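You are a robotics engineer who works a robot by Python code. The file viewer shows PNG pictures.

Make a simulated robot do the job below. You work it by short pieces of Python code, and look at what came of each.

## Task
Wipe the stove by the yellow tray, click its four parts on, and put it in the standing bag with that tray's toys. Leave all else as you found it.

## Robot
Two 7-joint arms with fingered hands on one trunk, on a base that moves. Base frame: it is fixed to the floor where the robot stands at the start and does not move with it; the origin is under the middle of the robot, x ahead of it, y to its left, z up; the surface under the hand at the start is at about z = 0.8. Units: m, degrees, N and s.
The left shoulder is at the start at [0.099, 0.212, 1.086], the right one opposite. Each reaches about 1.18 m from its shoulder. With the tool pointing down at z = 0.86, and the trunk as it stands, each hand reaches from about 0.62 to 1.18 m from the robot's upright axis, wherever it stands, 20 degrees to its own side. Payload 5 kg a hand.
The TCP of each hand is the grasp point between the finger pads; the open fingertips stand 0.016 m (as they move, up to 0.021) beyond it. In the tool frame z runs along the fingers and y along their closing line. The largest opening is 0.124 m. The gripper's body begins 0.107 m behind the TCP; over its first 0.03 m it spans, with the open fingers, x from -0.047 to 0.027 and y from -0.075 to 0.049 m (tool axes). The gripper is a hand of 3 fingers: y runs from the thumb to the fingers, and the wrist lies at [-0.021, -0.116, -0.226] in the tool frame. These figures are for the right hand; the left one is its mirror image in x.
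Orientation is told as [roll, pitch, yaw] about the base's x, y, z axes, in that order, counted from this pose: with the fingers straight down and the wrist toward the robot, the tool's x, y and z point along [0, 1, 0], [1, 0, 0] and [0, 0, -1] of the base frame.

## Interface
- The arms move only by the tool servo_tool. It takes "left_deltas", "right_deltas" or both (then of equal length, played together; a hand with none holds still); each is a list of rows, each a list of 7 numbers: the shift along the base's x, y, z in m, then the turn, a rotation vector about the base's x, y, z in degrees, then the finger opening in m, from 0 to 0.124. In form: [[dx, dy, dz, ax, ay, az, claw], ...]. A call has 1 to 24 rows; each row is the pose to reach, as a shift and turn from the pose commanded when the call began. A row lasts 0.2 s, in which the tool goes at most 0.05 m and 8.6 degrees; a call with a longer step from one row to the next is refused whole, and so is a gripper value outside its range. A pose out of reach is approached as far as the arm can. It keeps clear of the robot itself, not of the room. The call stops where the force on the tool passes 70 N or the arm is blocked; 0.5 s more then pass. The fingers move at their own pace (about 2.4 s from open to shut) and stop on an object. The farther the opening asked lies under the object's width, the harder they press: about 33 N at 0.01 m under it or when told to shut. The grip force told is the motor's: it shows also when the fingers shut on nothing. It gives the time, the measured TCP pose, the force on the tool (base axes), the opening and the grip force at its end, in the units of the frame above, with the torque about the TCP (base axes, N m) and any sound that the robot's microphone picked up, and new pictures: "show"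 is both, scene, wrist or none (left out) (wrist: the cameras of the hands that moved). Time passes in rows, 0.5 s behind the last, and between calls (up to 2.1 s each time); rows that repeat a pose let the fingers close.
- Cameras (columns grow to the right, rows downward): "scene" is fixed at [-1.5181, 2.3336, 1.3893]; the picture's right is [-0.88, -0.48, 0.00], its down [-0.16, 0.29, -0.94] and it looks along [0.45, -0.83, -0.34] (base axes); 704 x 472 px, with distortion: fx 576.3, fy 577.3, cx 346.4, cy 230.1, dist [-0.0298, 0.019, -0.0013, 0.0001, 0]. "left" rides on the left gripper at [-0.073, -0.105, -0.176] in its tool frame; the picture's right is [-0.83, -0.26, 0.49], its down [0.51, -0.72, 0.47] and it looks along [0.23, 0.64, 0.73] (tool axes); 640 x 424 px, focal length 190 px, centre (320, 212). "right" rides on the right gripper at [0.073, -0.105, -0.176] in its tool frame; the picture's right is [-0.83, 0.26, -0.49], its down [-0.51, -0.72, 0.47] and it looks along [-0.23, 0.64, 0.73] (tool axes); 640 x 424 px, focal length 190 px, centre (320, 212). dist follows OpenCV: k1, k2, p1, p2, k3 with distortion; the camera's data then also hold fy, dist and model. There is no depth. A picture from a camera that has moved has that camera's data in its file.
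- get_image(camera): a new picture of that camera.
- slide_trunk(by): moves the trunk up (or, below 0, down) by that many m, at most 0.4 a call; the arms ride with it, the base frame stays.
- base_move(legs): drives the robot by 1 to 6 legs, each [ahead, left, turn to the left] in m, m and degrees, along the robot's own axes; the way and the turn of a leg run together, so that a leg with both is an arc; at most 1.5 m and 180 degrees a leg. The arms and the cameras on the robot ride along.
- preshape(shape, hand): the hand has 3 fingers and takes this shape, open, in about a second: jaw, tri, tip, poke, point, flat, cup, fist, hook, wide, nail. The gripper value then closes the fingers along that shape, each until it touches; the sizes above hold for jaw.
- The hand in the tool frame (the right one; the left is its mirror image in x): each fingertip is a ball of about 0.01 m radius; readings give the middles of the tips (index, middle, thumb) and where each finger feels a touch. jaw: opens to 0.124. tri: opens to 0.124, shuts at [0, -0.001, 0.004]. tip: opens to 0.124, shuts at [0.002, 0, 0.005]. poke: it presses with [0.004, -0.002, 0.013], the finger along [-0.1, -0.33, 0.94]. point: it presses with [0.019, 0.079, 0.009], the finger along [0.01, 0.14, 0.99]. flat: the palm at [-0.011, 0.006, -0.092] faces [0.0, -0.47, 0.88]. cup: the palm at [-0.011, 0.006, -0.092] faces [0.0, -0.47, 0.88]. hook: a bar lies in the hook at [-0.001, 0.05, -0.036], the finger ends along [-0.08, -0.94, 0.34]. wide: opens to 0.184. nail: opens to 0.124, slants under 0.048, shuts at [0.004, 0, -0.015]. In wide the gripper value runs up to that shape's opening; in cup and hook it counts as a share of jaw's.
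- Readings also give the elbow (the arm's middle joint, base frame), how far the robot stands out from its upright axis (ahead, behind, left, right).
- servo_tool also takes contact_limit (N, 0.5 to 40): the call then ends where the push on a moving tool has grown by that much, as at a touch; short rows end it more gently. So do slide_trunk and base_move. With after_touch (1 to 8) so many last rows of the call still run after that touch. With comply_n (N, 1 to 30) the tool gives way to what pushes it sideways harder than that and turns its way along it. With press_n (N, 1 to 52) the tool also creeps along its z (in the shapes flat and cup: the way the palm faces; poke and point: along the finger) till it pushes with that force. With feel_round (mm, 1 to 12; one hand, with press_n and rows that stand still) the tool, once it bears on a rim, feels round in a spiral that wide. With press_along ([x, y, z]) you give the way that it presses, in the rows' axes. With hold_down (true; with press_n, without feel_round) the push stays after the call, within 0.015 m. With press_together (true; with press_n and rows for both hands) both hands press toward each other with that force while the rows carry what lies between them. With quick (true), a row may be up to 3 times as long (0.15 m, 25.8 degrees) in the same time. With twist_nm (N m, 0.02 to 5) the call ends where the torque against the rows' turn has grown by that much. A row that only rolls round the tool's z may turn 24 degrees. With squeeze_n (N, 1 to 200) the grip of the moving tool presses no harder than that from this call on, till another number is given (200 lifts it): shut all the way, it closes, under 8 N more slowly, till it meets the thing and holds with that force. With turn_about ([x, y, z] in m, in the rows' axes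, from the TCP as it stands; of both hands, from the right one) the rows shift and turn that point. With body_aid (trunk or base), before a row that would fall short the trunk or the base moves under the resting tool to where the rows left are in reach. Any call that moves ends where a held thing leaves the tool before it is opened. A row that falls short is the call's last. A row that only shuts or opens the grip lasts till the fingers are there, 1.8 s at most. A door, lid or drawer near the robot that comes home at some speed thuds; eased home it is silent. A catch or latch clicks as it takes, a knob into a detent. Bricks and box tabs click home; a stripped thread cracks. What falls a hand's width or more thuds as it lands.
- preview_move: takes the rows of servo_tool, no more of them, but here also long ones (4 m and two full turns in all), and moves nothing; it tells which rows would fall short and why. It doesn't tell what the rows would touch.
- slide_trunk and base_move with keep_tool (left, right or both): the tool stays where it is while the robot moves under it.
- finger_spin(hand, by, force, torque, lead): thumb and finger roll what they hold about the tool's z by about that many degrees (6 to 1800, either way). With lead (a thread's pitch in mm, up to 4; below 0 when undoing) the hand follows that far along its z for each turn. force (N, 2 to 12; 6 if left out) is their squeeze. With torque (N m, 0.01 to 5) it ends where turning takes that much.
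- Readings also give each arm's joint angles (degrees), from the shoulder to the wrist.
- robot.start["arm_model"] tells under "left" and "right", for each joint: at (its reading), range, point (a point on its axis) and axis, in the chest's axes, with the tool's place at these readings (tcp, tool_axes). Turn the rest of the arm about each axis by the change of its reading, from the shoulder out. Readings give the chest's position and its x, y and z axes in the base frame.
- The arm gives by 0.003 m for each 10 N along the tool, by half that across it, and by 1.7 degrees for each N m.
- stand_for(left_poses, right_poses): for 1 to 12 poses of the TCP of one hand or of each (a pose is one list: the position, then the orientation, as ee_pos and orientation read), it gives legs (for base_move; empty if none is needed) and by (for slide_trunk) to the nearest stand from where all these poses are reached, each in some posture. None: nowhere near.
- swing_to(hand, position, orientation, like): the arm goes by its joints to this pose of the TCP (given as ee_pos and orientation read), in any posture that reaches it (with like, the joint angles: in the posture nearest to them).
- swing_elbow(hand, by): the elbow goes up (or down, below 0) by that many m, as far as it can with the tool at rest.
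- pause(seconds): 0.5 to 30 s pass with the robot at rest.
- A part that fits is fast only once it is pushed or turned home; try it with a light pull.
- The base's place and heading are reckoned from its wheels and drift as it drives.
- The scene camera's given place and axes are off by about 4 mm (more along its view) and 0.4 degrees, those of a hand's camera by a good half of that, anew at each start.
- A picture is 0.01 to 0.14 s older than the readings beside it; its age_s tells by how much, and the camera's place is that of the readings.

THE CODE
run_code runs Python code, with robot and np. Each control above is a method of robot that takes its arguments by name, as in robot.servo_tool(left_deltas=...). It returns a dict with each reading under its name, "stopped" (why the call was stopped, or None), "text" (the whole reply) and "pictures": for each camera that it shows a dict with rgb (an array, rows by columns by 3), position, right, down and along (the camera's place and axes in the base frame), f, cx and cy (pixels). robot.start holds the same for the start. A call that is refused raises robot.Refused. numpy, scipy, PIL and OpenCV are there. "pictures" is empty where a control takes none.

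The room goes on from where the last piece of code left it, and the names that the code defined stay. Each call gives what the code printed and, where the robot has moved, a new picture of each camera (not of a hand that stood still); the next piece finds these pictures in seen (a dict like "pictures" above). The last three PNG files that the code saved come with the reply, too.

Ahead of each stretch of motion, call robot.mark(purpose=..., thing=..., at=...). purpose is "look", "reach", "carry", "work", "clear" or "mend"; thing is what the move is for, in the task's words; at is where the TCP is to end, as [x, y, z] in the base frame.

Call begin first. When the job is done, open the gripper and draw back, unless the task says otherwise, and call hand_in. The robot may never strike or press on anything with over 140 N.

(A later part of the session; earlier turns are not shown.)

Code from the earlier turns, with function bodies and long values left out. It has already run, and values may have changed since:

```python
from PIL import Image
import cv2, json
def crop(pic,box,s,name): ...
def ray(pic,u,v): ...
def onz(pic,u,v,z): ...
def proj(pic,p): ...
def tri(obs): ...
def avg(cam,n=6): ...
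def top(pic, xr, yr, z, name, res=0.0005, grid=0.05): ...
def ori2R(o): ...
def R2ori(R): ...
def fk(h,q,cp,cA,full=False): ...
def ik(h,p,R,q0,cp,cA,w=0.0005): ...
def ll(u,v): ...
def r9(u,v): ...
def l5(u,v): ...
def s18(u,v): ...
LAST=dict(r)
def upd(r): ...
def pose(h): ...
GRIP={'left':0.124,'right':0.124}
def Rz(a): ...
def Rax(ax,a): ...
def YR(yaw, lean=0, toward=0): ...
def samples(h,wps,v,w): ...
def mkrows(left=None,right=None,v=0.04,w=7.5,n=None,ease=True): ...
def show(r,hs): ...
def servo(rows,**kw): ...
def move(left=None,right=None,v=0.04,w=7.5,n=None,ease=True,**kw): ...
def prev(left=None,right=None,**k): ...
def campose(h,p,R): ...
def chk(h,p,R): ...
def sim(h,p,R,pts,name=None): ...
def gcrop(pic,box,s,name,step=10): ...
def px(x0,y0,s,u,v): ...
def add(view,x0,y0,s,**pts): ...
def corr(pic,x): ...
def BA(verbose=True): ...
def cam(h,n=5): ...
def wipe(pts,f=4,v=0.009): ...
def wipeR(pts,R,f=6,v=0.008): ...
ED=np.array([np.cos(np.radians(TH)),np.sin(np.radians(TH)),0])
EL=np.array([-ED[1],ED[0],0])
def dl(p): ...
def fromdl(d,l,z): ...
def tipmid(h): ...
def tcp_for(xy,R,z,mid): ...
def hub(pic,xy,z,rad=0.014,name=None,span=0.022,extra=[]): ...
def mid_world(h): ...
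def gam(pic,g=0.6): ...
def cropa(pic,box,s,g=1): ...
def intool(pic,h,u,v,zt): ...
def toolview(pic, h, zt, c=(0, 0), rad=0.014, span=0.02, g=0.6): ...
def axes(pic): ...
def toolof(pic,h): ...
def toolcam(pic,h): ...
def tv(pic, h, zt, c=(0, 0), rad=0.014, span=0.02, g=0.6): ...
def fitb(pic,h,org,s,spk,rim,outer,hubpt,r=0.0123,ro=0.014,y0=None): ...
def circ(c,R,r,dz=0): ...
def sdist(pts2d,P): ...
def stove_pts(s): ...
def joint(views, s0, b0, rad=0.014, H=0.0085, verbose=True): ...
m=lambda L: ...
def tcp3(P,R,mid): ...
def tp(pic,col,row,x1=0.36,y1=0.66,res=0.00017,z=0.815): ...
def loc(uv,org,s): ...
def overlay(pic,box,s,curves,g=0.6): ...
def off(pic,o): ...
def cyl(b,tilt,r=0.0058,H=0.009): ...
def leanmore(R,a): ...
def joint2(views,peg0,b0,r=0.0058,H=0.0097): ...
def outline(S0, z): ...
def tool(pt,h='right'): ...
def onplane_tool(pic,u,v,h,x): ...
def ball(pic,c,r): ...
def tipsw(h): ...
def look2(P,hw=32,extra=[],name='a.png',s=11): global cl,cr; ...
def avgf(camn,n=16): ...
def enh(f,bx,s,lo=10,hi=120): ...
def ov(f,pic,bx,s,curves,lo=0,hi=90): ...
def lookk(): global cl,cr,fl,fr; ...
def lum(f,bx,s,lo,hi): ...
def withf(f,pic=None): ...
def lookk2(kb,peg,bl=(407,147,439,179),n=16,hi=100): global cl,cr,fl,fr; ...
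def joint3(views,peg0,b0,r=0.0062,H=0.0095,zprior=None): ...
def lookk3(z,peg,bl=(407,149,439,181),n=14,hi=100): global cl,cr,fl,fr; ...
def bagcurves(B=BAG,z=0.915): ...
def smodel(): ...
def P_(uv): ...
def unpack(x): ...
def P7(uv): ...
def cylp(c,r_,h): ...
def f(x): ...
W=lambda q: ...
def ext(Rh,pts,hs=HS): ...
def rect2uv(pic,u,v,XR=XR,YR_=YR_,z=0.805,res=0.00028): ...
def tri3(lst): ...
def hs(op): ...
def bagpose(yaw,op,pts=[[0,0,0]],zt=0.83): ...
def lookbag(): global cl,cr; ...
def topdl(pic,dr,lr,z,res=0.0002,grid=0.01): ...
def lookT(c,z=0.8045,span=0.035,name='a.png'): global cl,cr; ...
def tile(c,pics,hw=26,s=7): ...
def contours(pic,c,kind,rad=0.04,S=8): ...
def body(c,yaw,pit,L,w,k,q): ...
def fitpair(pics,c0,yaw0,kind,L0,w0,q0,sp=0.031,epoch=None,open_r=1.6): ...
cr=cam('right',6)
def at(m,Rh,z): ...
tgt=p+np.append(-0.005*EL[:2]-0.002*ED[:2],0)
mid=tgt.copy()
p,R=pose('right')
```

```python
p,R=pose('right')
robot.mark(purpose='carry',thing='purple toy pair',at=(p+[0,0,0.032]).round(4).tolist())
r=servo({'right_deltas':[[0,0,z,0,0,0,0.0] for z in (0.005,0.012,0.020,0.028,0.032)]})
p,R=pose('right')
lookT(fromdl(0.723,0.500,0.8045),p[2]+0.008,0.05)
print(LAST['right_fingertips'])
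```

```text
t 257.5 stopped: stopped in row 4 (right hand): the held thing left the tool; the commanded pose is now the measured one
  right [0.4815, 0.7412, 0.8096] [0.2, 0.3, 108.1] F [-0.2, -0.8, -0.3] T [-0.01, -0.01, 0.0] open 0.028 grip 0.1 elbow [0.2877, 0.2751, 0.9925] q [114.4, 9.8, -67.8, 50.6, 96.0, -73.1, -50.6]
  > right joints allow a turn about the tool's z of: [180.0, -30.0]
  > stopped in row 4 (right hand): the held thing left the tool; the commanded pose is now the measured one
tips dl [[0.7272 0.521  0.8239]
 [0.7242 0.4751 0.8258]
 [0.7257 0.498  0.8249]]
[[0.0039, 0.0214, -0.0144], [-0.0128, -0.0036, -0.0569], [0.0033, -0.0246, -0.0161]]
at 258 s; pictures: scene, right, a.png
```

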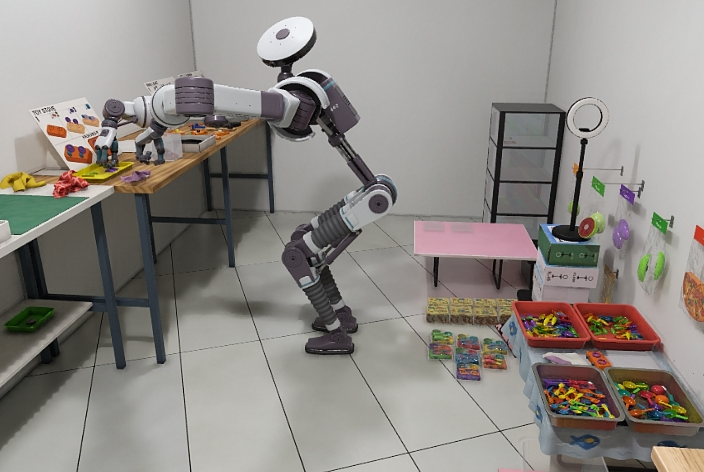

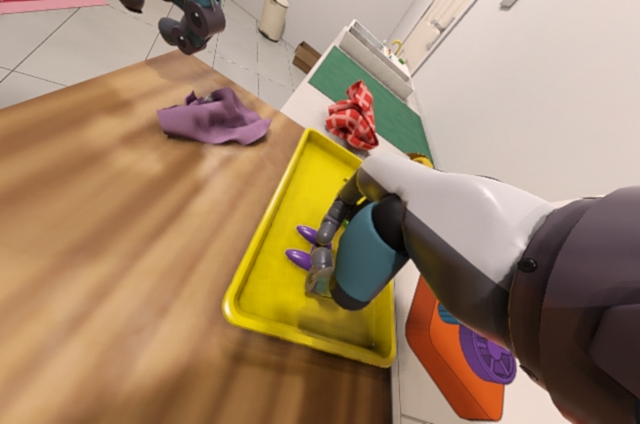

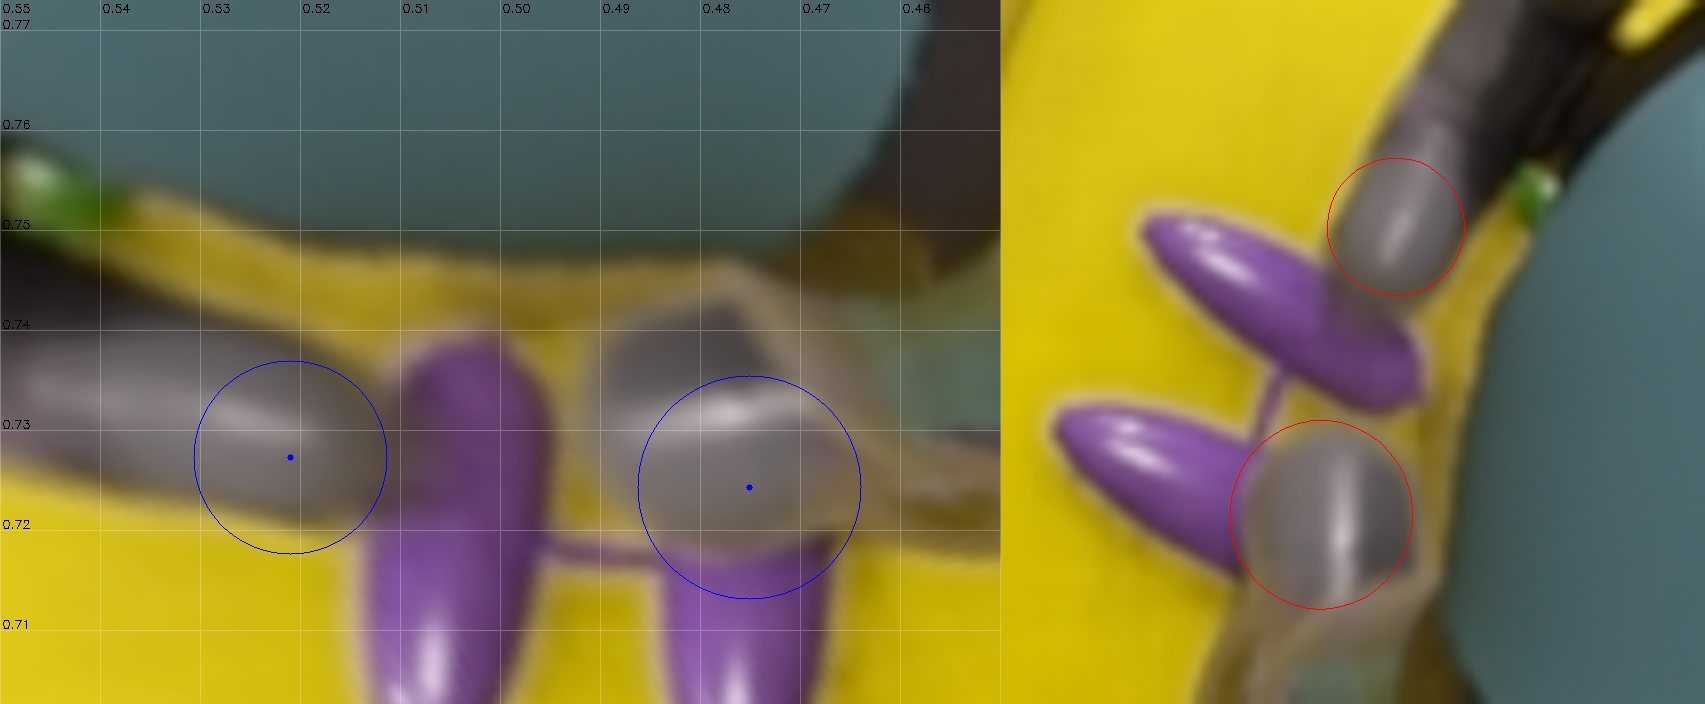

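```python
cr=cam('right',16);cl=cam('left',16)
c=fromdl(0.718,0.491,0.807)
ims=[]
for pic,half,sc in((cr,45,8),(cl,30,12)):
    u,v=proj(pic,c).round().astype(int)
    ims.append(overlay(pic,(u-half,v-half,u+half,v+half),sc,[],0.8))
    d=c-np.array(pic['position']);print(u,v,'dist',np.linalg.norm(d).round(3),'dir dl',(dl(c)-dl(np.array(pic['position']))).round(3))
Image.fromarray(np.hstack(ims)).save('a.png')
print(LAST['right_fingertips'],LAST['right_opening'] if 'right_opening' in LAST else [k for k in LAST])
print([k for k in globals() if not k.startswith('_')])
```

```text
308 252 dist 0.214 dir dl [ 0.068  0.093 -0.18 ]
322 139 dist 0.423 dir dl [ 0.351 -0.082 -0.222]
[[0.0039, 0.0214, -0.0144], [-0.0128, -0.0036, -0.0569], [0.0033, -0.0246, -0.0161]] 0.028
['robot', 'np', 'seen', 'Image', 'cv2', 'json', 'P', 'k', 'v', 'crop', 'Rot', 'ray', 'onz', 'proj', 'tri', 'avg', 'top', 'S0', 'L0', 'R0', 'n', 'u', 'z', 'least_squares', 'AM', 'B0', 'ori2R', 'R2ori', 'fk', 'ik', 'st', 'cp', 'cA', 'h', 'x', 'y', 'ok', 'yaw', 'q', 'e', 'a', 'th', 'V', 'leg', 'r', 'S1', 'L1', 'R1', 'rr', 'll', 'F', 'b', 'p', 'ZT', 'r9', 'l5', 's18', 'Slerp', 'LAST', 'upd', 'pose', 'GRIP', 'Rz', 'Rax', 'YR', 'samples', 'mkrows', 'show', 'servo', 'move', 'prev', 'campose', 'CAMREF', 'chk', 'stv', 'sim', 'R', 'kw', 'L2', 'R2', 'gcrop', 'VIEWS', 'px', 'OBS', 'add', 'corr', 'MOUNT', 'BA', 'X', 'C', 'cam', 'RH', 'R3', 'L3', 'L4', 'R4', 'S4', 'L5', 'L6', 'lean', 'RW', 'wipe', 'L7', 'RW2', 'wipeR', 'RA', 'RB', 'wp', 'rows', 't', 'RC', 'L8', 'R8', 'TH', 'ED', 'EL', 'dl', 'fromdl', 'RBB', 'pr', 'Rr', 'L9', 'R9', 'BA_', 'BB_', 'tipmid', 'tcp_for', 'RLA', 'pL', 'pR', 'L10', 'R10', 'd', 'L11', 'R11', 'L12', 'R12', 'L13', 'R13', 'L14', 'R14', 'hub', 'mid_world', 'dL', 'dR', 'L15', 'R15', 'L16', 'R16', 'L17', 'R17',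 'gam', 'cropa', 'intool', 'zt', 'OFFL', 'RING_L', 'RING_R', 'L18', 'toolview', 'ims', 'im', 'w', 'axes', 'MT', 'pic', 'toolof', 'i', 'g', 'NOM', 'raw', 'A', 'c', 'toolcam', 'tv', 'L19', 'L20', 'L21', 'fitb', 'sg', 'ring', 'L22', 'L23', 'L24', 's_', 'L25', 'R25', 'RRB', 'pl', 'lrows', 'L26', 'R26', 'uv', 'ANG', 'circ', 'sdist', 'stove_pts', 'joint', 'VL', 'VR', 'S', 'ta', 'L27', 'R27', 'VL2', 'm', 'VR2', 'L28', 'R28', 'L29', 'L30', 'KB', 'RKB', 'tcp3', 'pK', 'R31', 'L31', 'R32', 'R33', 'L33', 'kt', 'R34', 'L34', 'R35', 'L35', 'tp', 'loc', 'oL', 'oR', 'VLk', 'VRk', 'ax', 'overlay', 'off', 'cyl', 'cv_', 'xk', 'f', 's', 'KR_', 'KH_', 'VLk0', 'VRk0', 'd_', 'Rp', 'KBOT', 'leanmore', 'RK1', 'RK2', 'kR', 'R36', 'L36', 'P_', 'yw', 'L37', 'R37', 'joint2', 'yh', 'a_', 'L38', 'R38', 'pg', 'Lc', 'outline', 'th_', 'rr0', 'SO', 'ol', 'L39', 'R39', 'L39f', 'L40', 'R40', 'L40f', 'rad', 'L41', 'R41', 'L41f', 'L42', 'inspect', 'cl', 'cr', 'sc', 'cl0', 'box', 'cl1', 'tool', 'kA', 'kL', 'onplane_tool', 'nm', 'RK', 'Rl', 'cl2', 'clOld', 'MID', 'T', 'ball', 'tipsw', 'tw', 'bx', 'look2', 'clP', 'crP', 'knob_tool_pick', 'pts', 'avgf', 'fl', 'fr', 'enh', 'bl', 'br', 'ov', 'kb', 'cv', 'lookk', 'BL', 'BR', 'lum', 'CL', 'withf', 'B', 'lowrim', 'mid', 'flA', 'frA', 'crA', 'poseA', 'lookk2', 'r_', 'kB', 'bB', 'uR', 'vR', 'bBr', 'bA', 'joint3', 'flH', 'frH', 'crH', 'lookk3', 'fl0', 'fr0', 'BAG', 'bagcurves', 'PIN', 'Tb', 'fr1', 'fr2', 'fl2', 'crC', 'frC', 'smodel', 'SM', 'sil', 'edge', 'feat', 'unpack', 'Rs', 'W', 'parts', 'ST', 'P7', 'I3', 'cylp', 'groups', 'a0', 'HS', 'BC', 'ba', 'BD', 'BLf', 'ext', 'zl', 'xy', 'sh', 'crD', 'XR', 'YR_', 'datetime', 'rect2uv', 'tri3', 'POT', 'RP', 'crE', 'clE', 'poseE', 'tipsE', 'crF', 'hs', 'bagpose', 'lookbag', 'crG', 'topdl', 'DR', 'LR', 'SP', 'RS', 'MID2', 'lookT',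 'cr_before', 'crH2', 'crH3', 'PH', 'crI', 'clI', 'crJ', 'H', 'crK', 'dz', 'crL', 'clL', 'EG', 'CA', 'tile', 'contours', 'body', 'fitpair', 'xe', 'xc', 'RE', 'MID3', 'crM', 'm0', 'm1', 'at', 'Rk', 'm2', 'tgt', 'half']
at 258 s; pictures: a.png
```

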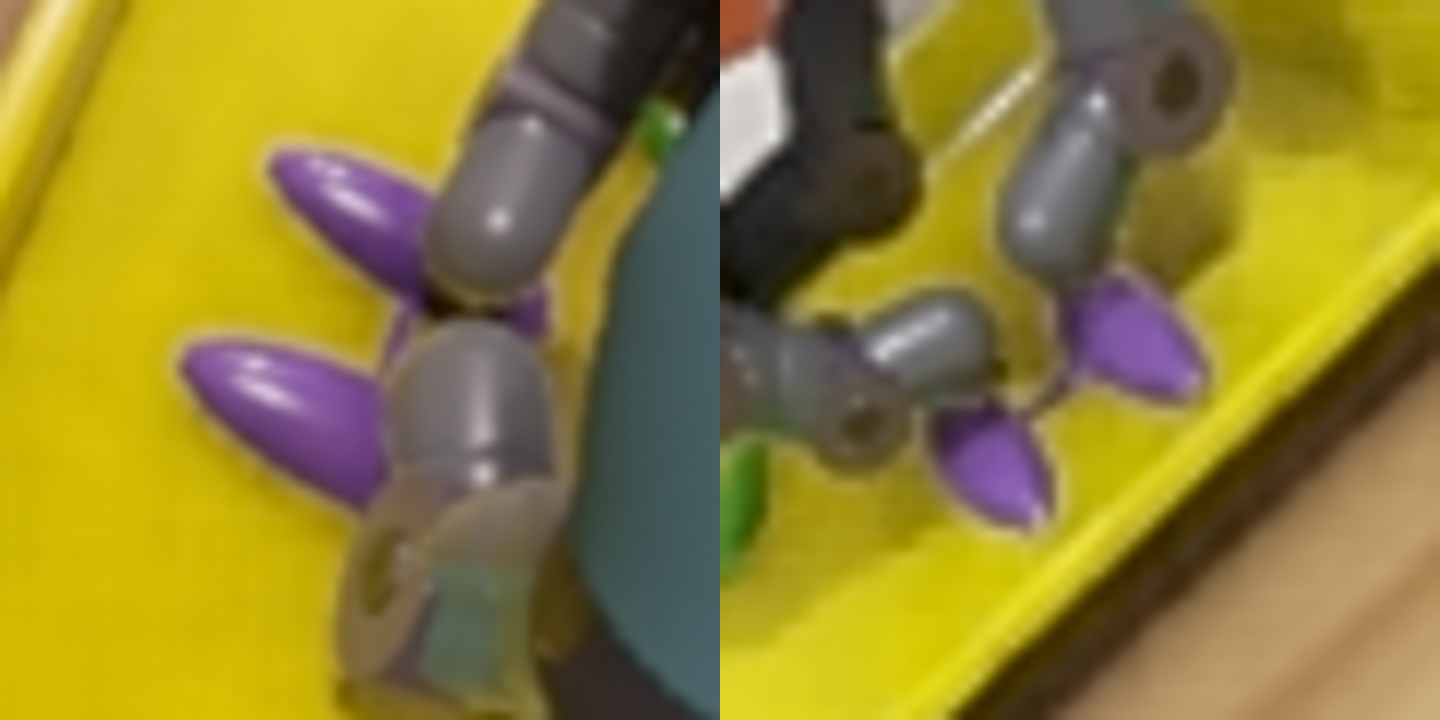

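```python
g=robot.get_image(camera='right');print([k for k in g]);print(g.get('right_fingertips'),g.get('text'))
```

```text
['stopped', 'text', 'taken', 'pictures']
None taken
at 258 s; pictures: none, as the robot has not moved
```

```python
def R_(x,y): return (cr,263+x/8-.5,207+y/8-.5)
def L_(x,y): return (cl,292+(x-720)/12-.5,109+y/12-.5)
for nm,a,b in [('endL',(275,165),(1033,520)),('endR',(185,361),(1192,391)),('sprue',(400,330),(1048,398)),('index',(488,238),(952,337)),('thumb',(470,400),(1052,225))]:
    p_,res=tri([R_(*a),L_(*b)]);print(nm,dl(p_).round(4),res)
p,R=pose('right');print(dl(p+R@np.array([0.0045,0.0095,-0.015])),dl(p+R@np.array([0.004,-0.0115,-0.015])))
```

```text
endL [0.6984 0.5161 0.8041] [array([ 0.6, -0.4]), array([0.4, 0. ])]
endR [0.695  0.4828 0.8037] [array([ 0.4, -0.3]), array([ 0.3, -0. ])]
sprue [0.7223 0.4984 0.8051] [array([-0.2,  0.1]), array([-0.1, -0. ])]
index [0.7237 0.5057 0.8253] [array([-0.,  0.]), array([-0., -0.])]
thumb [0.7248 0.4812 0.8272] [array([-0.3,  0.2]), array([-0.2, -0. ])]
[0.72568303 0.50914313 0.82456567] [0.72453387 0.48816892 0.82467388]
at 258 s; pictures: none, as the robot has not moved
```

```python
p,R=pose('right');R=YR(108.2)
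tgt=p+np.append(-0.004*EL[:2]-0.001*ED[:2],0);tgt[2]=0.852
robot.mark(purpose='mend',thing='purple toy pair',at=tgt.round(4).tolist())
r=move(right=[(tgt,R,0.02)],v=0.02)
r=upd(robot.preshape(shape='tip',hand='right'));show(r,['right']);print(LAST['right_fingertips'])
GRIP['right']=0.124
p,R=pose('right');tp=p.copy();tp[2]=0.838
r=move(right=[(p+[0,0,-0.003],YR(108.2),0.085),(p+[0,0,-0.008],YR(108.2),0.056),(tp,YR(108.2),0.056)],n=7,ease=False) if False else servo({'right_deltas':[[0,0,z,0,0,0,0.056] for z in (-0.001,-0.003,-0.005,-0.008,-0.011,-0.014)]})
print(LAST['right_fingertips'])
lookT(fromdl(0.723,0.497,0.8045),0.803,0.05)
```

```text
t 259.6 stopped: None
  right [0.4815, 0.7356, 0.8527] [0.2, 0.3, 108.1] F [0.1, -0.4, -0.4] T [0.0, -0.01, 0.01] open 0.0177 grip 0.1 elbow [0.2912, 0.2708, 1.0096] q [116.5, 10.3, -66.4, 51.7, 96.0, -75.7, -48.8]
  > right joints allow a turn about the tool's z of: [180.0, -30.0]
t 260.5 stopped: None
  right [0.4817, 0.7355, 0.8525] [0.2, 0.3, 108.1] F [0.2, 1.1, 1.1] T [0.04, 0.01, 0.0] open 0.1194 grip 0.1 elbow [0.2912, 0.2708, 1.0096] q [116.5, 10.3, -66.4, 51.7, 96.0, -75.7, -48.9]
[[0.0005, 0.07, 0.0034], [-0.0128, -0.0036, -0.0569], [0.0011, -0.0689, 0.003]]
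t 262.2 stopped: None
  right [0.4822, 0.7375, 0.84] [0.2, 0.3, 108.1] F [-0.5, 0.2, -0.8] T [0.0, 0.0, 0.01] open 0.0589 grip 0.1 elbow [0.2915, 0.2716, 1.0049] q [115.6, 10.2, -66.3, 51.4, 95.5, -75.1, -49.4]
  > right joints allow a turn about the tool's z of: [180.0, -30.0]
[[-0.0001, 0.0384, 0.0054], [-0.0128, -0.0036, -0.0569], [-0.0002, -0.0403, 0.0033]]
tips dl [[0.7317 0.5338 0.8344]
 [0.7256 0.4554 0.8369]
 [0.7286 0.4946 0.8357]]
at 262 s; pictures: scene, right, a.png
```

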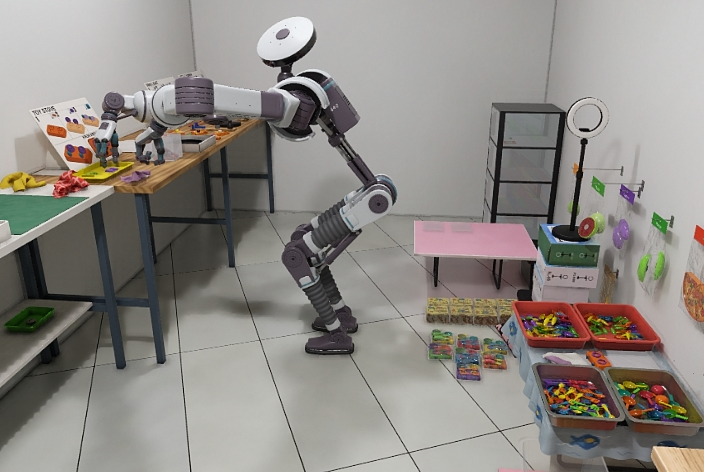

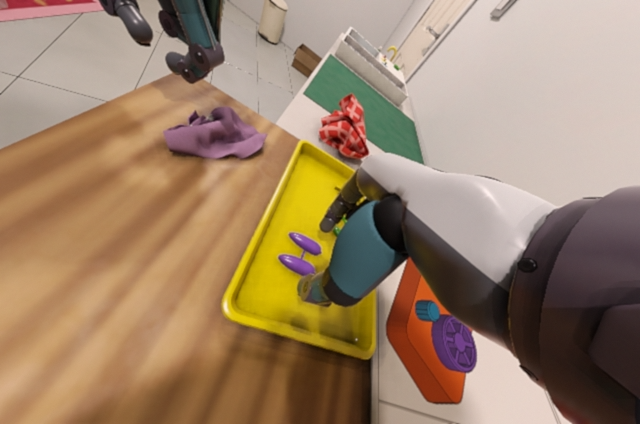

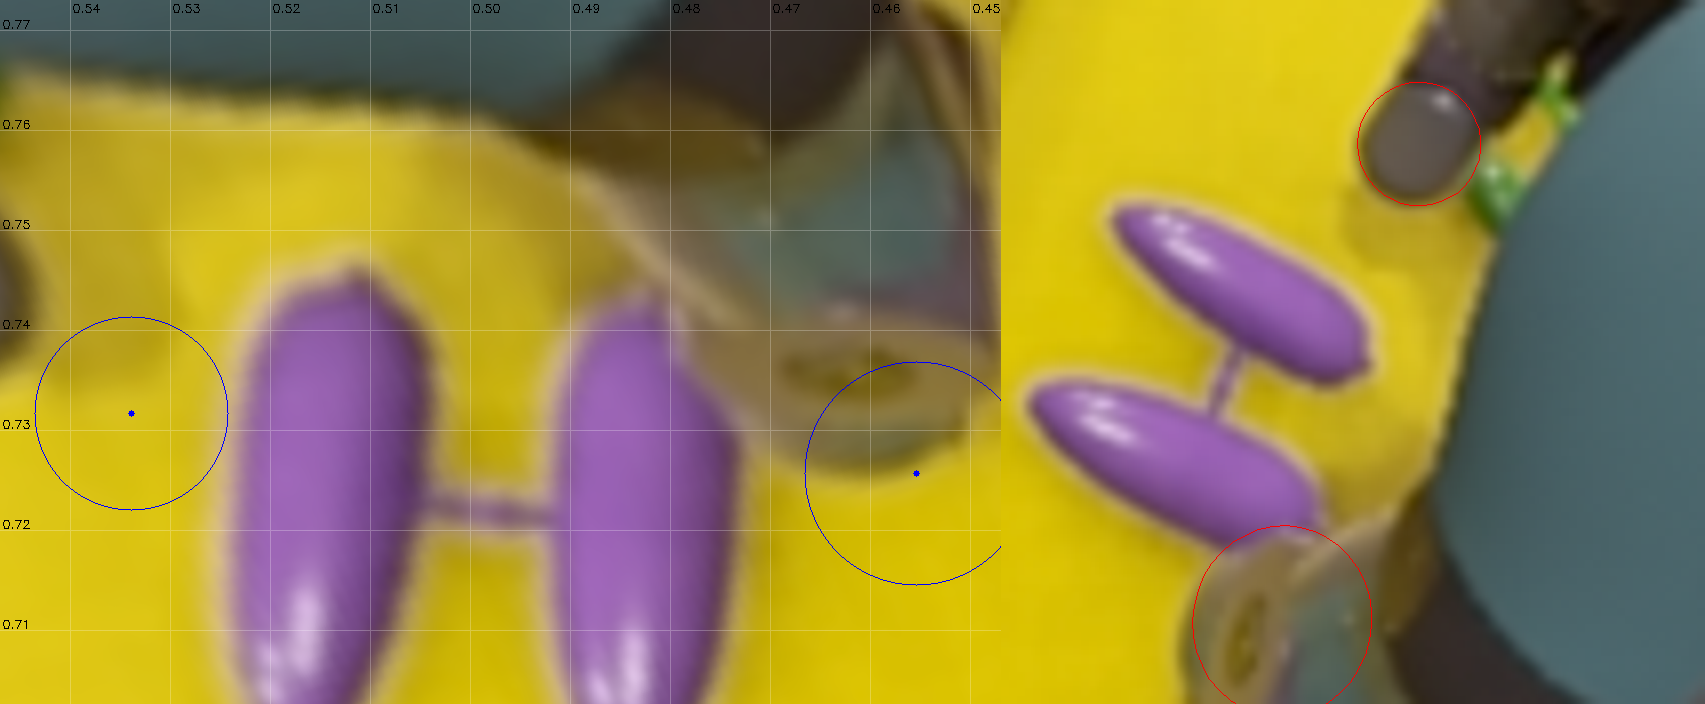

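```python
R=YR(108.2,0.7,288.2);MIDT=np.array([0,-0.001,0.0045])
c=fromdl(0.7255,0.4981,0.8)
tgt=tcp_for(c[:2],R,0.8195,MIDT)
robot.mark(purpose='reach',thing='purple toy pair',at=tgt.round(4).tolist())
r=move(right=[(tgt+[0,0,0.009],R,0.052),(tgt,R,0.050)],v=0.008,contact_limit=4)
r=servo({'right_deltas':[[0,0,0,0,0,0,0.050]]*4},press_n=3,press_along=[0,0,-1])
print(LAST['right_fingertips'])
lookT(fromdl(0.723,0.497,0.8045),0.803,0.05)
```

```text
t 263.6 stopped: None
  right [0.478, 0.7394, 0.8203] [0.0, -1.1, 108.1] F [0.2, 0.1, 0.2] T [-0.03, 0.02, 0.0] open 0.0516 grip 0.1 elbow [0.2906, 0.2659, 0.9932] q [114.1, 10.9, -67.1, 52.6, 96.2, -72.8, -49.9]
  > right_touch: [-, -, [0.0057, -0.0403, 0.0164]]
  > right joints allow a turn about the tool's z of: [180.0, -30.0]
t 264.6 stopped: None
  right [0.4778, 0.7391, 0.8201] [0.0, -1.0, 108.2] F [1.3, -1.1, 2.8] T [-0.12, -0.01, 0.01] open 0.0506 grip 0.1 elbow [0.2883, 0.2647, 0.9931] q [114.1, 10.8, -67.1, 52.6, 96.1, -72.9, -49.9]
  > left_mean force: [-0.05, -0.05, 0.0]
  > right_mean force: [0.22, -0.55, 2.87]
  > right_touch: [-, -, [0.0051, -0.0415, 0.0164]]
  > right joints allow a turn about the tool's z of: [180.0, -30.0]
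[[0.0005, 0.0353, 0.0053], [-0.0128, -0.0036, -0.0569], [0.001, -0.0355, 0.0038]]
tips dl [[0.7274 0.534  0.8154]
 [0.7214 0.4635 0.8157]
 [0.7244 0.4988 0.8155]]
at 265 s; pictures: scene, right, a.png
```

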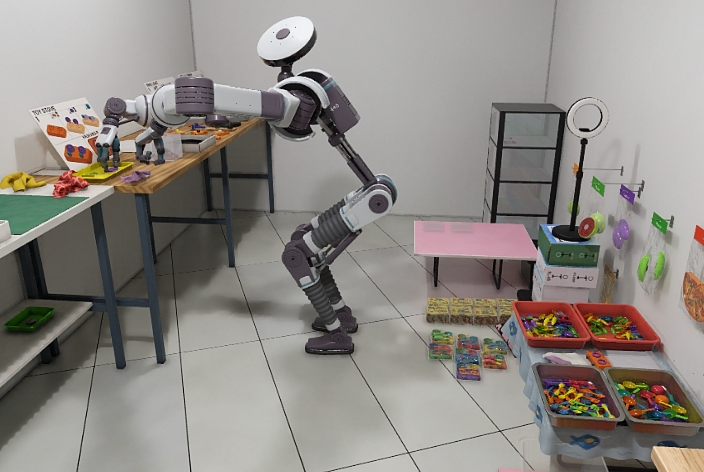

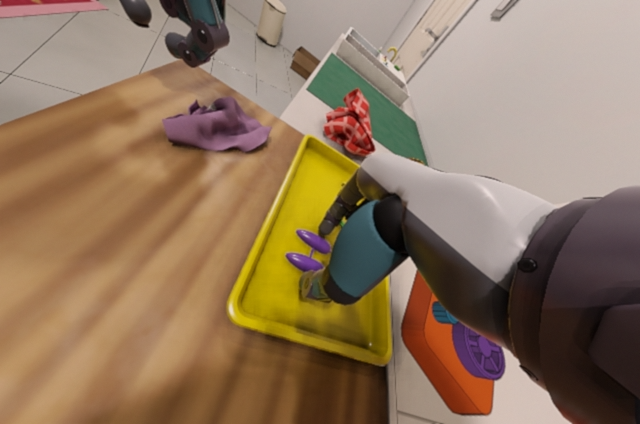

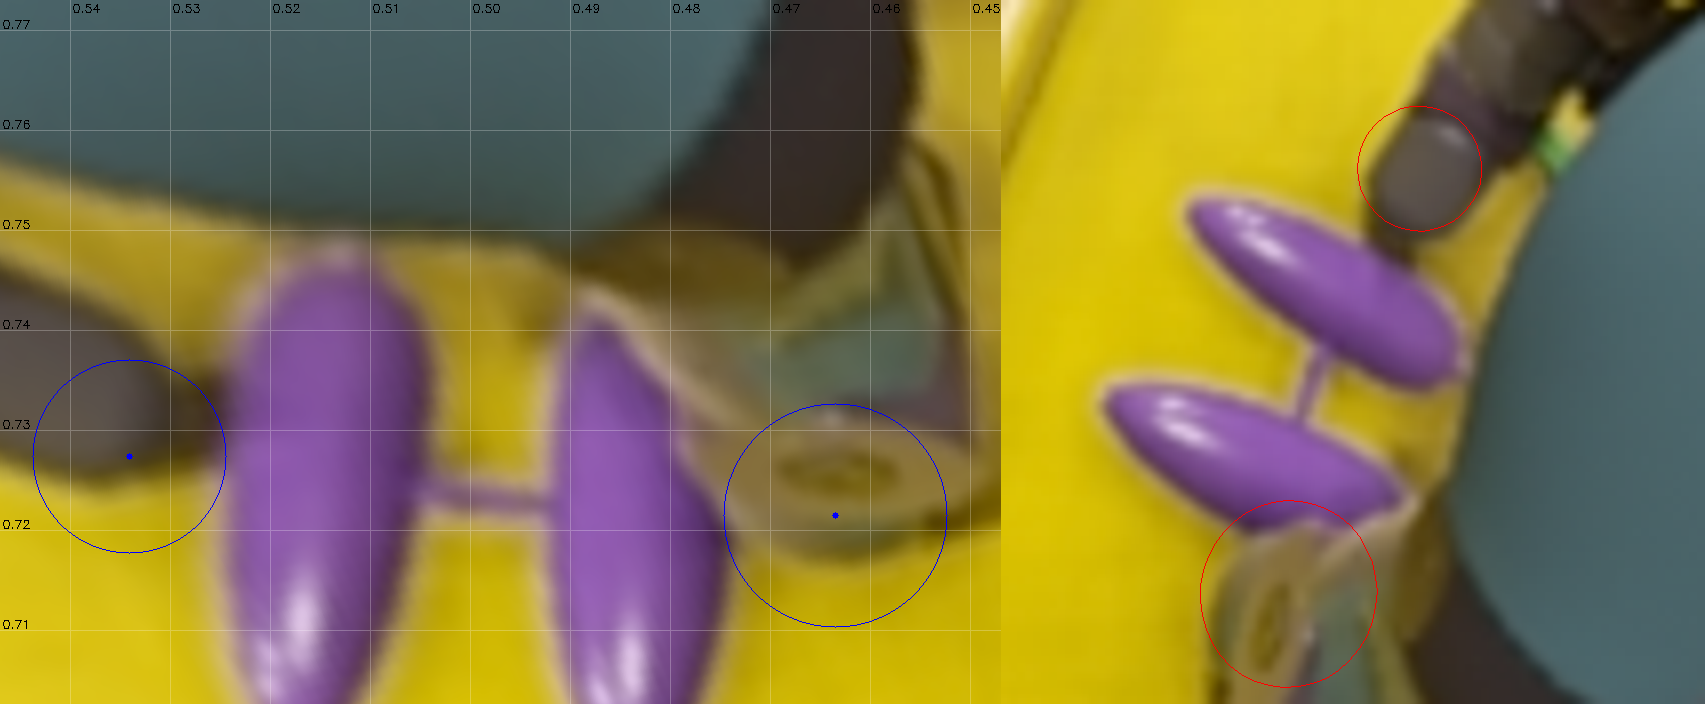

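```python
cl=cam('left',24);tw=tipsw('right')
u,v=proj(cl,(tw[0]+tw[2])/2).round().astype(int);bx=(u-40,v-40,u+40,v+40)
a=overlay(cl,bx,12,[(ball(cl,tw[0],0.0098),(255,0,0)),(ball(cl,tw[2],0.0112),(255,0,0))],0.7)
b=overlay(cl,bx,12,[],0.7)
M=cv2.getRotationMatrix2D((480,480),-41,1)
Image.fromarray(np.hstack([cv2.warpAffine(x,M,(960,960)) for x in (a,b)])).save('a.png')
print(robot.start.keys())
print(json.dumps({k:v for k,v in robot.start.items() if k not in('pictures','text','arm_model')},default=str)[:3000])
```

```text
dict_keys(['stopped', 'text', 'time_s', 'left_ee_pos', 'left_orientation', 'left_contact_force', 'left_wrist_torque', 'left_opening', 'left_grasp_force', 'left_shape', 'left_fingertips', 'left_joint angles', 'left_elbow', 'right_ee_pos', 'right_orientation', 'right_contact_force', 'right_wrist_torque', 'right_opening', 'right_grasp_force', 'right_shape', 'right_fingertips', 'right_joint angles', 'right_elbow', 'trunk travel left (down, up)', 'robot x, y, heading', 'stands out', 'chest position', 'chest axes', 'pictures', 'arm_model'])
{"stopped": null, "time_s": 0.0, "left_ee_pos": [0.5863, 0.6057, 1.0304], "left_orientation": [0.0, 0.0, 0.1], "left_contact_force": [0.0, 0.4, 1.0], "left_wrist_torque": [0.05, -0.01, 0.01], "left_opening": 0.1237, "left_grasp_force": 0.2, "left_shape": "jaw", "left_fingertips": [[-0.0086, 0.0703, 0.0048], [0.0154, 0.0713, 0.0046], [-0.0001, -0.0713, 0.0027]], "left_joint angles": [38.6, 73.7, 34.9, 110.7, 77.2, -94.0, 10.9], "left_elbow": [0.1323, 0.675, 0.9735], "right_ee_pos": [0.7242, 0.0867, 1.0272], "right_orientation": [-0.1, 0.0, 0.0], "right_contact_force": [-0.5, 0.2, 0.0], "right_wrist_torque": [-0.01, 0.0, -0.02], "right_opening": 0.1237, "right_grasp_force": 0.2, "right_shape": "jaw", "right_fingertips": [[0.0089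, 0.0708, 0.0045], [-0.0157, 0.0721, 0.0056], [-0.0007, -0.0721, 0.0018]], "right_joint angles": [114.6, 14.7, -55.5, 107.5, 46.2, -115.2, 67.7], "right_elbow": [0.5652, -0.3046, 1.0112], "trunk travel left (down, up)": [-0.275, 0.288], "robot x, y, heading": [0.0011, -0.0015, 0.2], "stands out": [0.819, 0.297, 0.755, 0.387], "chest position": [0.0824, -0.0007, 1.0982], "chest axes": [[0.8074, 0.0, -0.59], [0.0, 1.0, 0.0], [0.59, 0.0, 0.8074]]}
at 265 s; pictures: a.png
```

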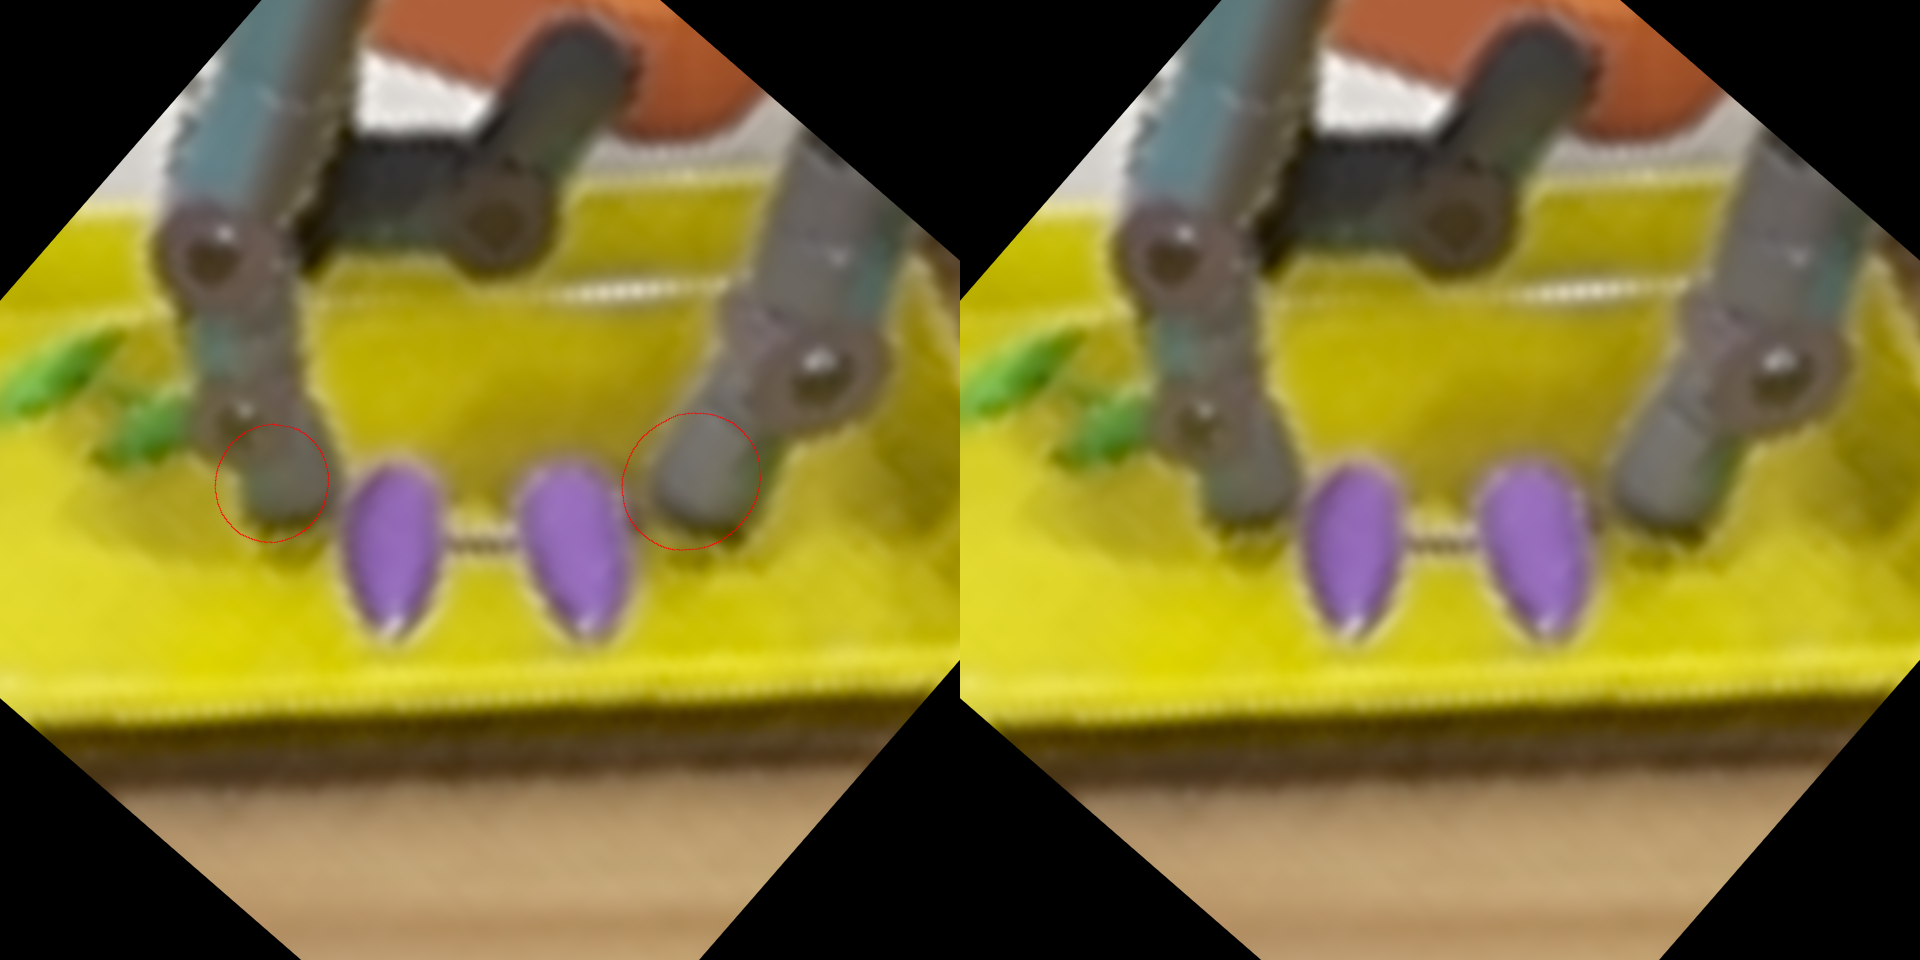

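```python
cr=cam('right',24);cl=cam('left',24);tl=tipsw('left')
print([proj(cr,t).round() for t in tl],np.linalg.norm(tl[0]-np.array(cr['position'])))
a=overlay(cr,(110,0,230,80),10,[],0.6)
u,v=proj(cl,(tl[0]+tl[2])/2).round().astype(int)
b=overlay(cl,(u-40,v-40,u+40,v+40),10,[(ball(cl,tl[0],0.0098),(255,0,0)),(ball(cl,tl[2],0.0112),(255,0,0))],0.6)
Image.fromarray(np.hstack([a,b])).save('a.png')
print(LAST['left_fingertips'])
```

```text
[array([175.,  44.]), array([165., -35.]), array([135.,   4.])] 0.27955681792408316
[[-0.0054, 0.0234, -0.0147], [0.0133, -0.0037, -0.0568], [-0.002, -0.023, -0.0178]]
at 265 s; pictures: a.png
```

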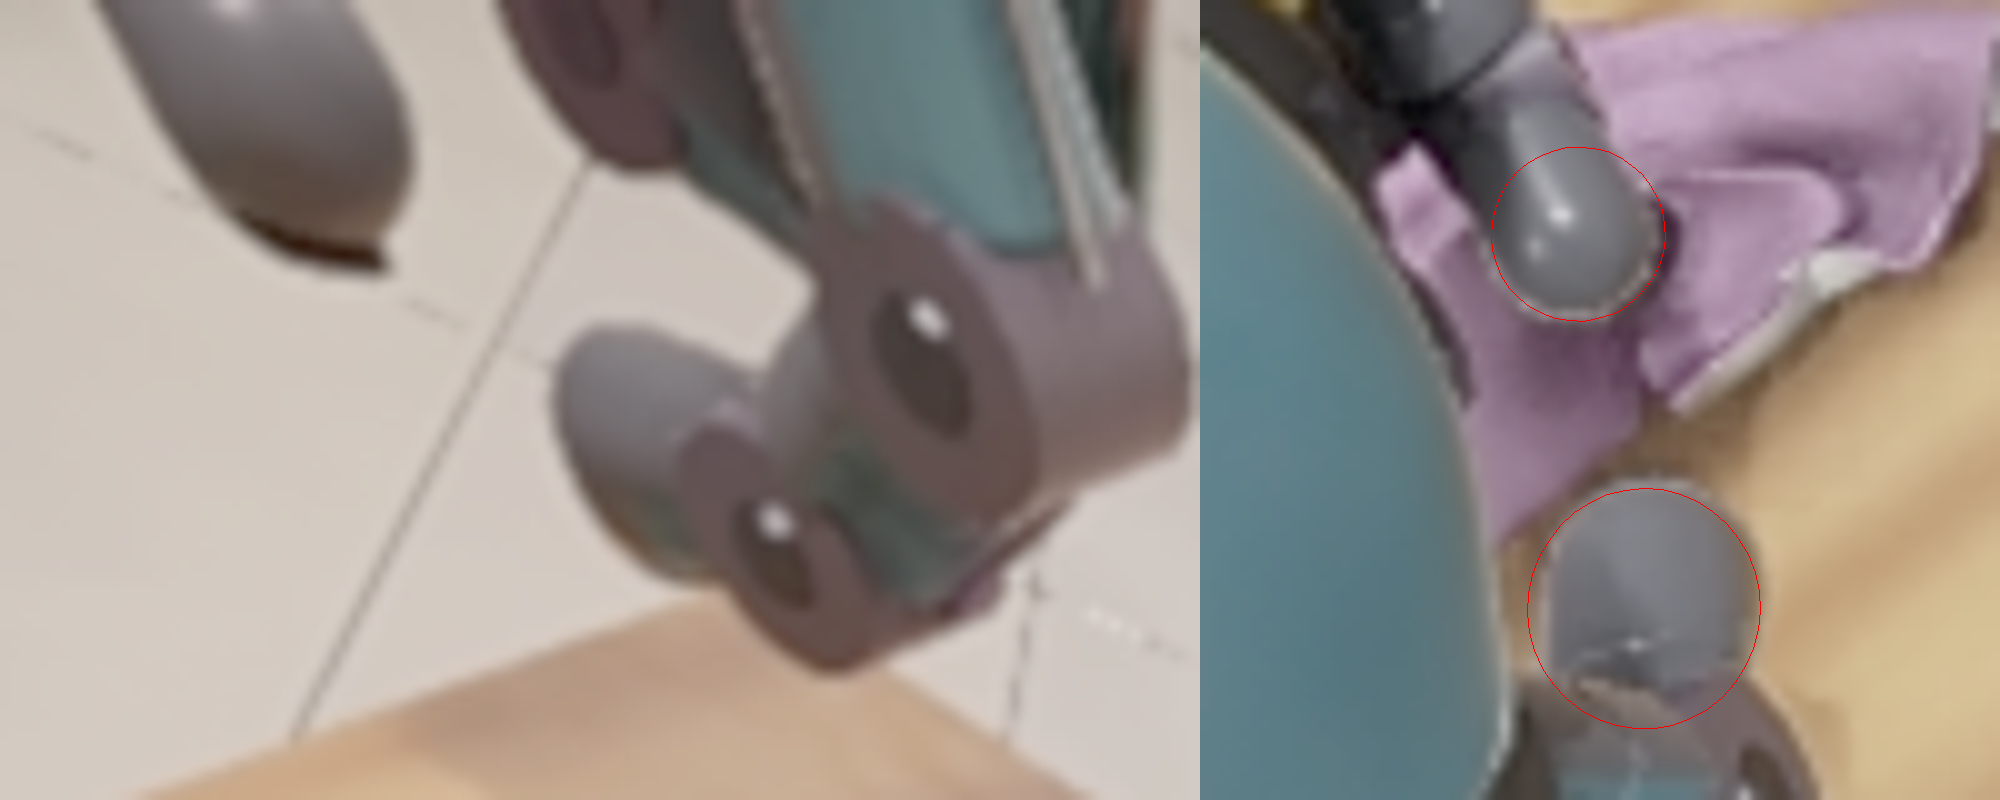

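```python
RN=YR(108.2,10,18.2)
print((RN@np.array([-0.17,0,0.985])).round(3))
MIDN=np.array([0.0035,-0.0004,-0.015])
c=fromdl(0.7245,0.4985,0.8)
tg=tcp_for(c[:2],RN,0.822,MIDN);print(tg)
chk('right',tg,RN);chk('right',tg-[0,0,0.025],RN)
```

```text
[-0.003 -0.001 -1.   ]
[0.47796963 0.73928526 0.822     ]
right q [116.   4. -65.  37. 101. -82. -53.] err 0.0 0.0 elbow [0.276 0.319 1.011] wrist [0.571 0.648 1.04 ]
right q [115.   4. -65.  37. 100. -81. -55.] err 0.0 0.0 elbow [0.273 0.321 0.998] wrist [0.571 0.648 1.015]
at 265 s; pictures: none, as the robot has not moved
```

```python
p,R=pose('right')
up=tg.copy();up[2]=0.852
robot.mark(purpose='mend',thing='purple toy pair',at=up.round(4).tolist())
r=move(right=[(p+[0,0,0.012],R,0.056),(up,RN,0.066)],v=0.015,w=5)
r=upd(robot.preshape(shape='nail',hand='right'));GRIP['right']=0.124
robot.mark(purpose='reach',thing='purple toy pair',at=tg.round(4).tolist())
r=servo({'right_deltas':[[0,0,z,0,0,0,0.048] for z in (-0.001,-0.003,-0.006,-0.010,-0.015,-0.021,-0.028,-0.034,-0.038)]})
print(LAST['right_fingertips'])
lookT(fromdl(0.723,0.497,0.8045),0.803,0.05)
```

```text
t 265.8 stopped: None
  right [0.4752, 0.7384, 0.8513] [10.1, -0.3, 108.5] F [-0.2, -0.1, 0.2] T [-0.02, -0.02, 0.05] open 0.0641 grip 0.1 elbow [0.2776, 0.3184, 1.0252] q [117.9, 4.5, -64.8, 37.8, 101.0, -83.3, -52.2]
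  > right joints allow a turn about the tool's z of: [160.0, -10.0]
t 269.0 stopped: None
  right [0.4797, 0.7396, 0.8115] [9.9, -0.2, 108.3] F [0.0, 0.5, 0.2] T [-0.02, 0.0, -0.01] open 0.0472 grip 1.3 elbow [0.2759, 0.3219, 1.0058] q [115.5, 4.0, -64.5, 36.7, 99.6, -81.8, -54.2]
  > right joints allow a turn about the tool's z of: [160.0, -10.0]
[[0.0029, 0.0319, -0.0122], [-0.013, -0.0051, -0.0623], [0.0032, -0.0321, -0.0144]]
tips dl [[0.7287 0.5303 0.8241]
 [0.724  0.4664 0.8261]
 [0.7264 0.4984 0.8251]]
at 269 s; pictures: scene, right, a.png
```

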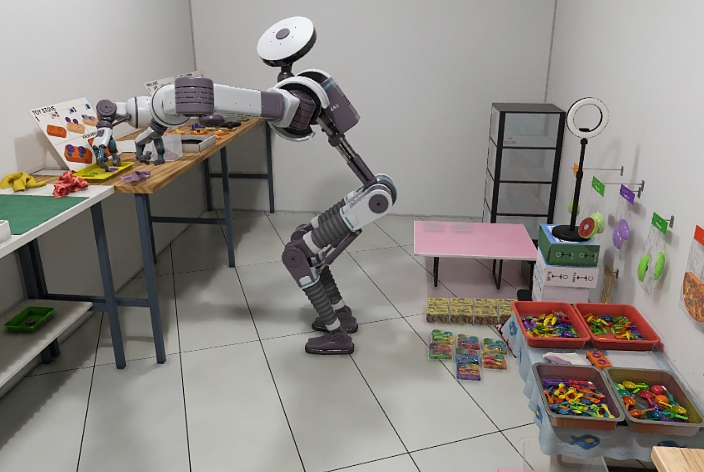

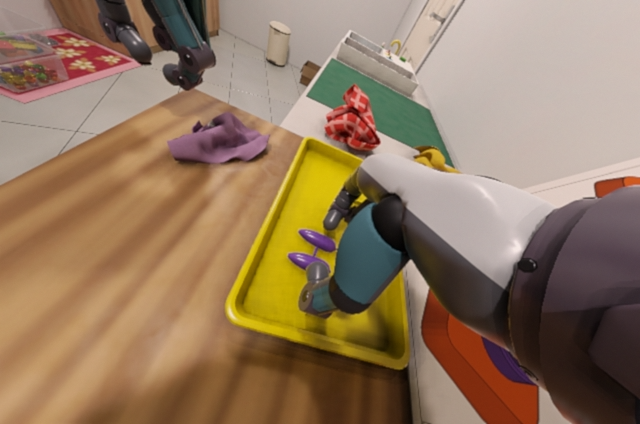

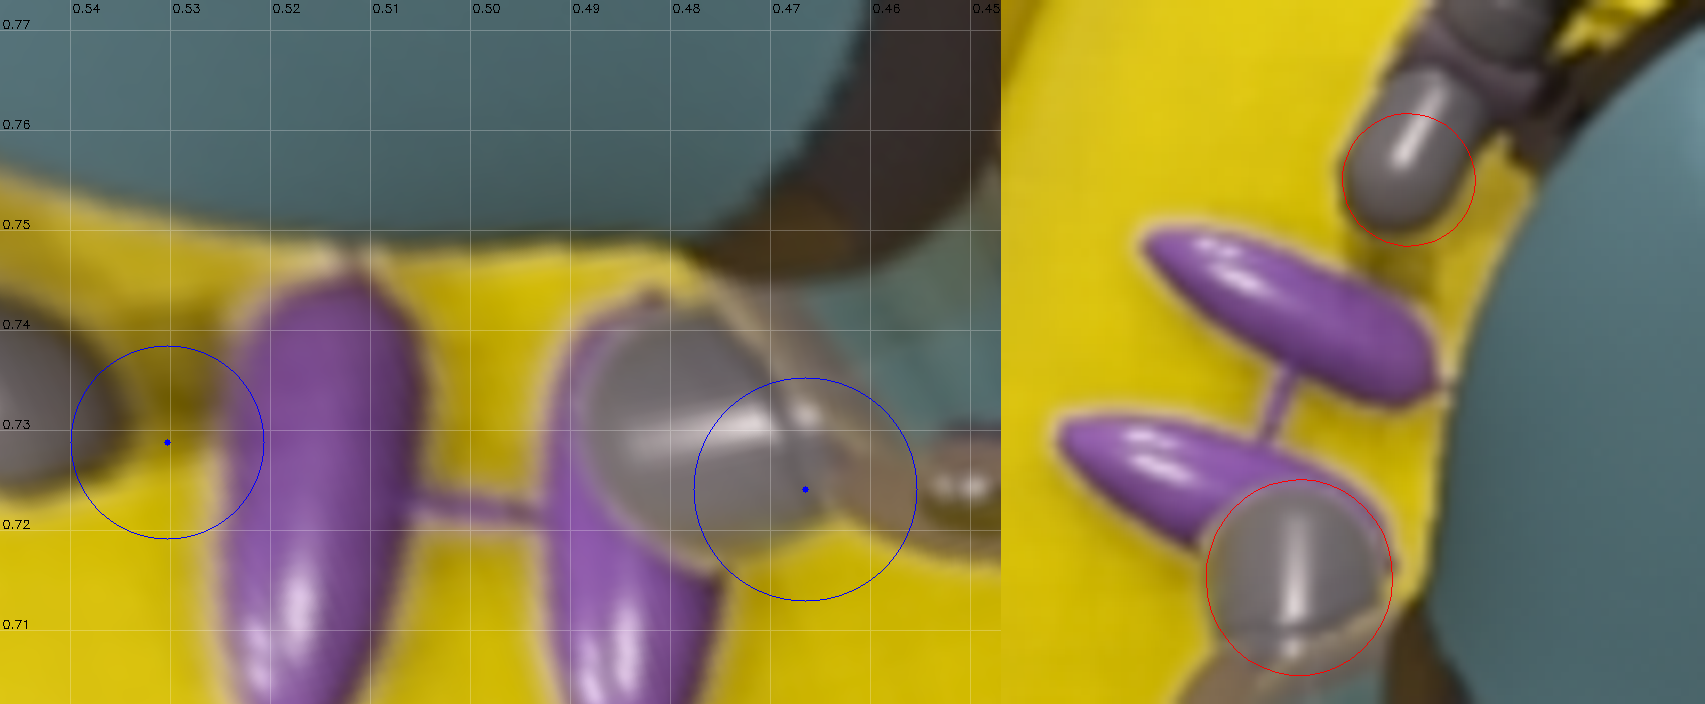

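```python
p,R=pose('right')
t_=p+np.append(0.0005*EL[:2]-0.0012*ED[:2],0);t_[2]=0.8015
robot.mark(purpose='reach',thing='purple toy pair',at=t_.round(4).tolist())
r=move(right=[(t_,RN,0.048)],v=0.005,contact_limit=5)
r=servo({'right_deltas':[[0,0,0,0,0,0,0.048]]*5},press_n=6,press_along=[0,0,-1])
print(LAST['right_fingertips'])
p,R=pose('right')
def touches():
    p,R=pose('right');t=LAST.get('right_touch');print(t)
touches()
lookT(fromdl(0.723,0.497,0.8045),0.803,0.05)
```

```text
t 270.0 stopped: None
  right [0.4774, 0.7385, 0.8016] [10.0, -0.3, 108.3] F [-0.3, -1.0, -0.7] T [0.01, -0.03, 0.03] open 0.0483 grip 0.1 elbow [0.2729, 0.3212, 1.0001] q [114.8, 4.0, -64.5, 37.0, 99.3, -81.4, -54.3]
  > right joints allow a turn about the tool's z of: [160.0, -10.0]
t 271.5 stopped: None
  right [0.4768, 0.7388, 0.7969] [9.9, -0.3, 108.4] F [0.5, 0.1, 6.4] T [0.0, -0.07, 0.03] open 0.048 grip 0.2 elbow [0.2709, 0.3212, 0.9987] q [114.5, 4.0, -64.3, 36.8, 99.0, -81.1, -54.7]
  > left_mean force: [-0.15, -0.06, -0.16]
  > right_mean force: [0.31, -0.13, 3.13]
  > right_touch: [[-0.0031, 0.0278, -0.0064], -, [-0.0014, -0.0266, -0.0058]]
  > right joints allow a turn about the tool's z of: [160.0, -10.0]
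[[0.0029, 0.0346, -0.0151], [-0.0133, -0.0044, -0.0564], [0.0031, -0.0346, -0.0156]]
[[-0.0031, 0.0278, -0.0064], None, [-0.0014, -0.0266, -0.0058]]
tips dl [[0.7264 0.5333 0.8125]
 [0.7212 0.4643 0.8126]
 [0.7238 0.4988 0.8125]]
at 272 s; pictures: scene, right, a.png
```

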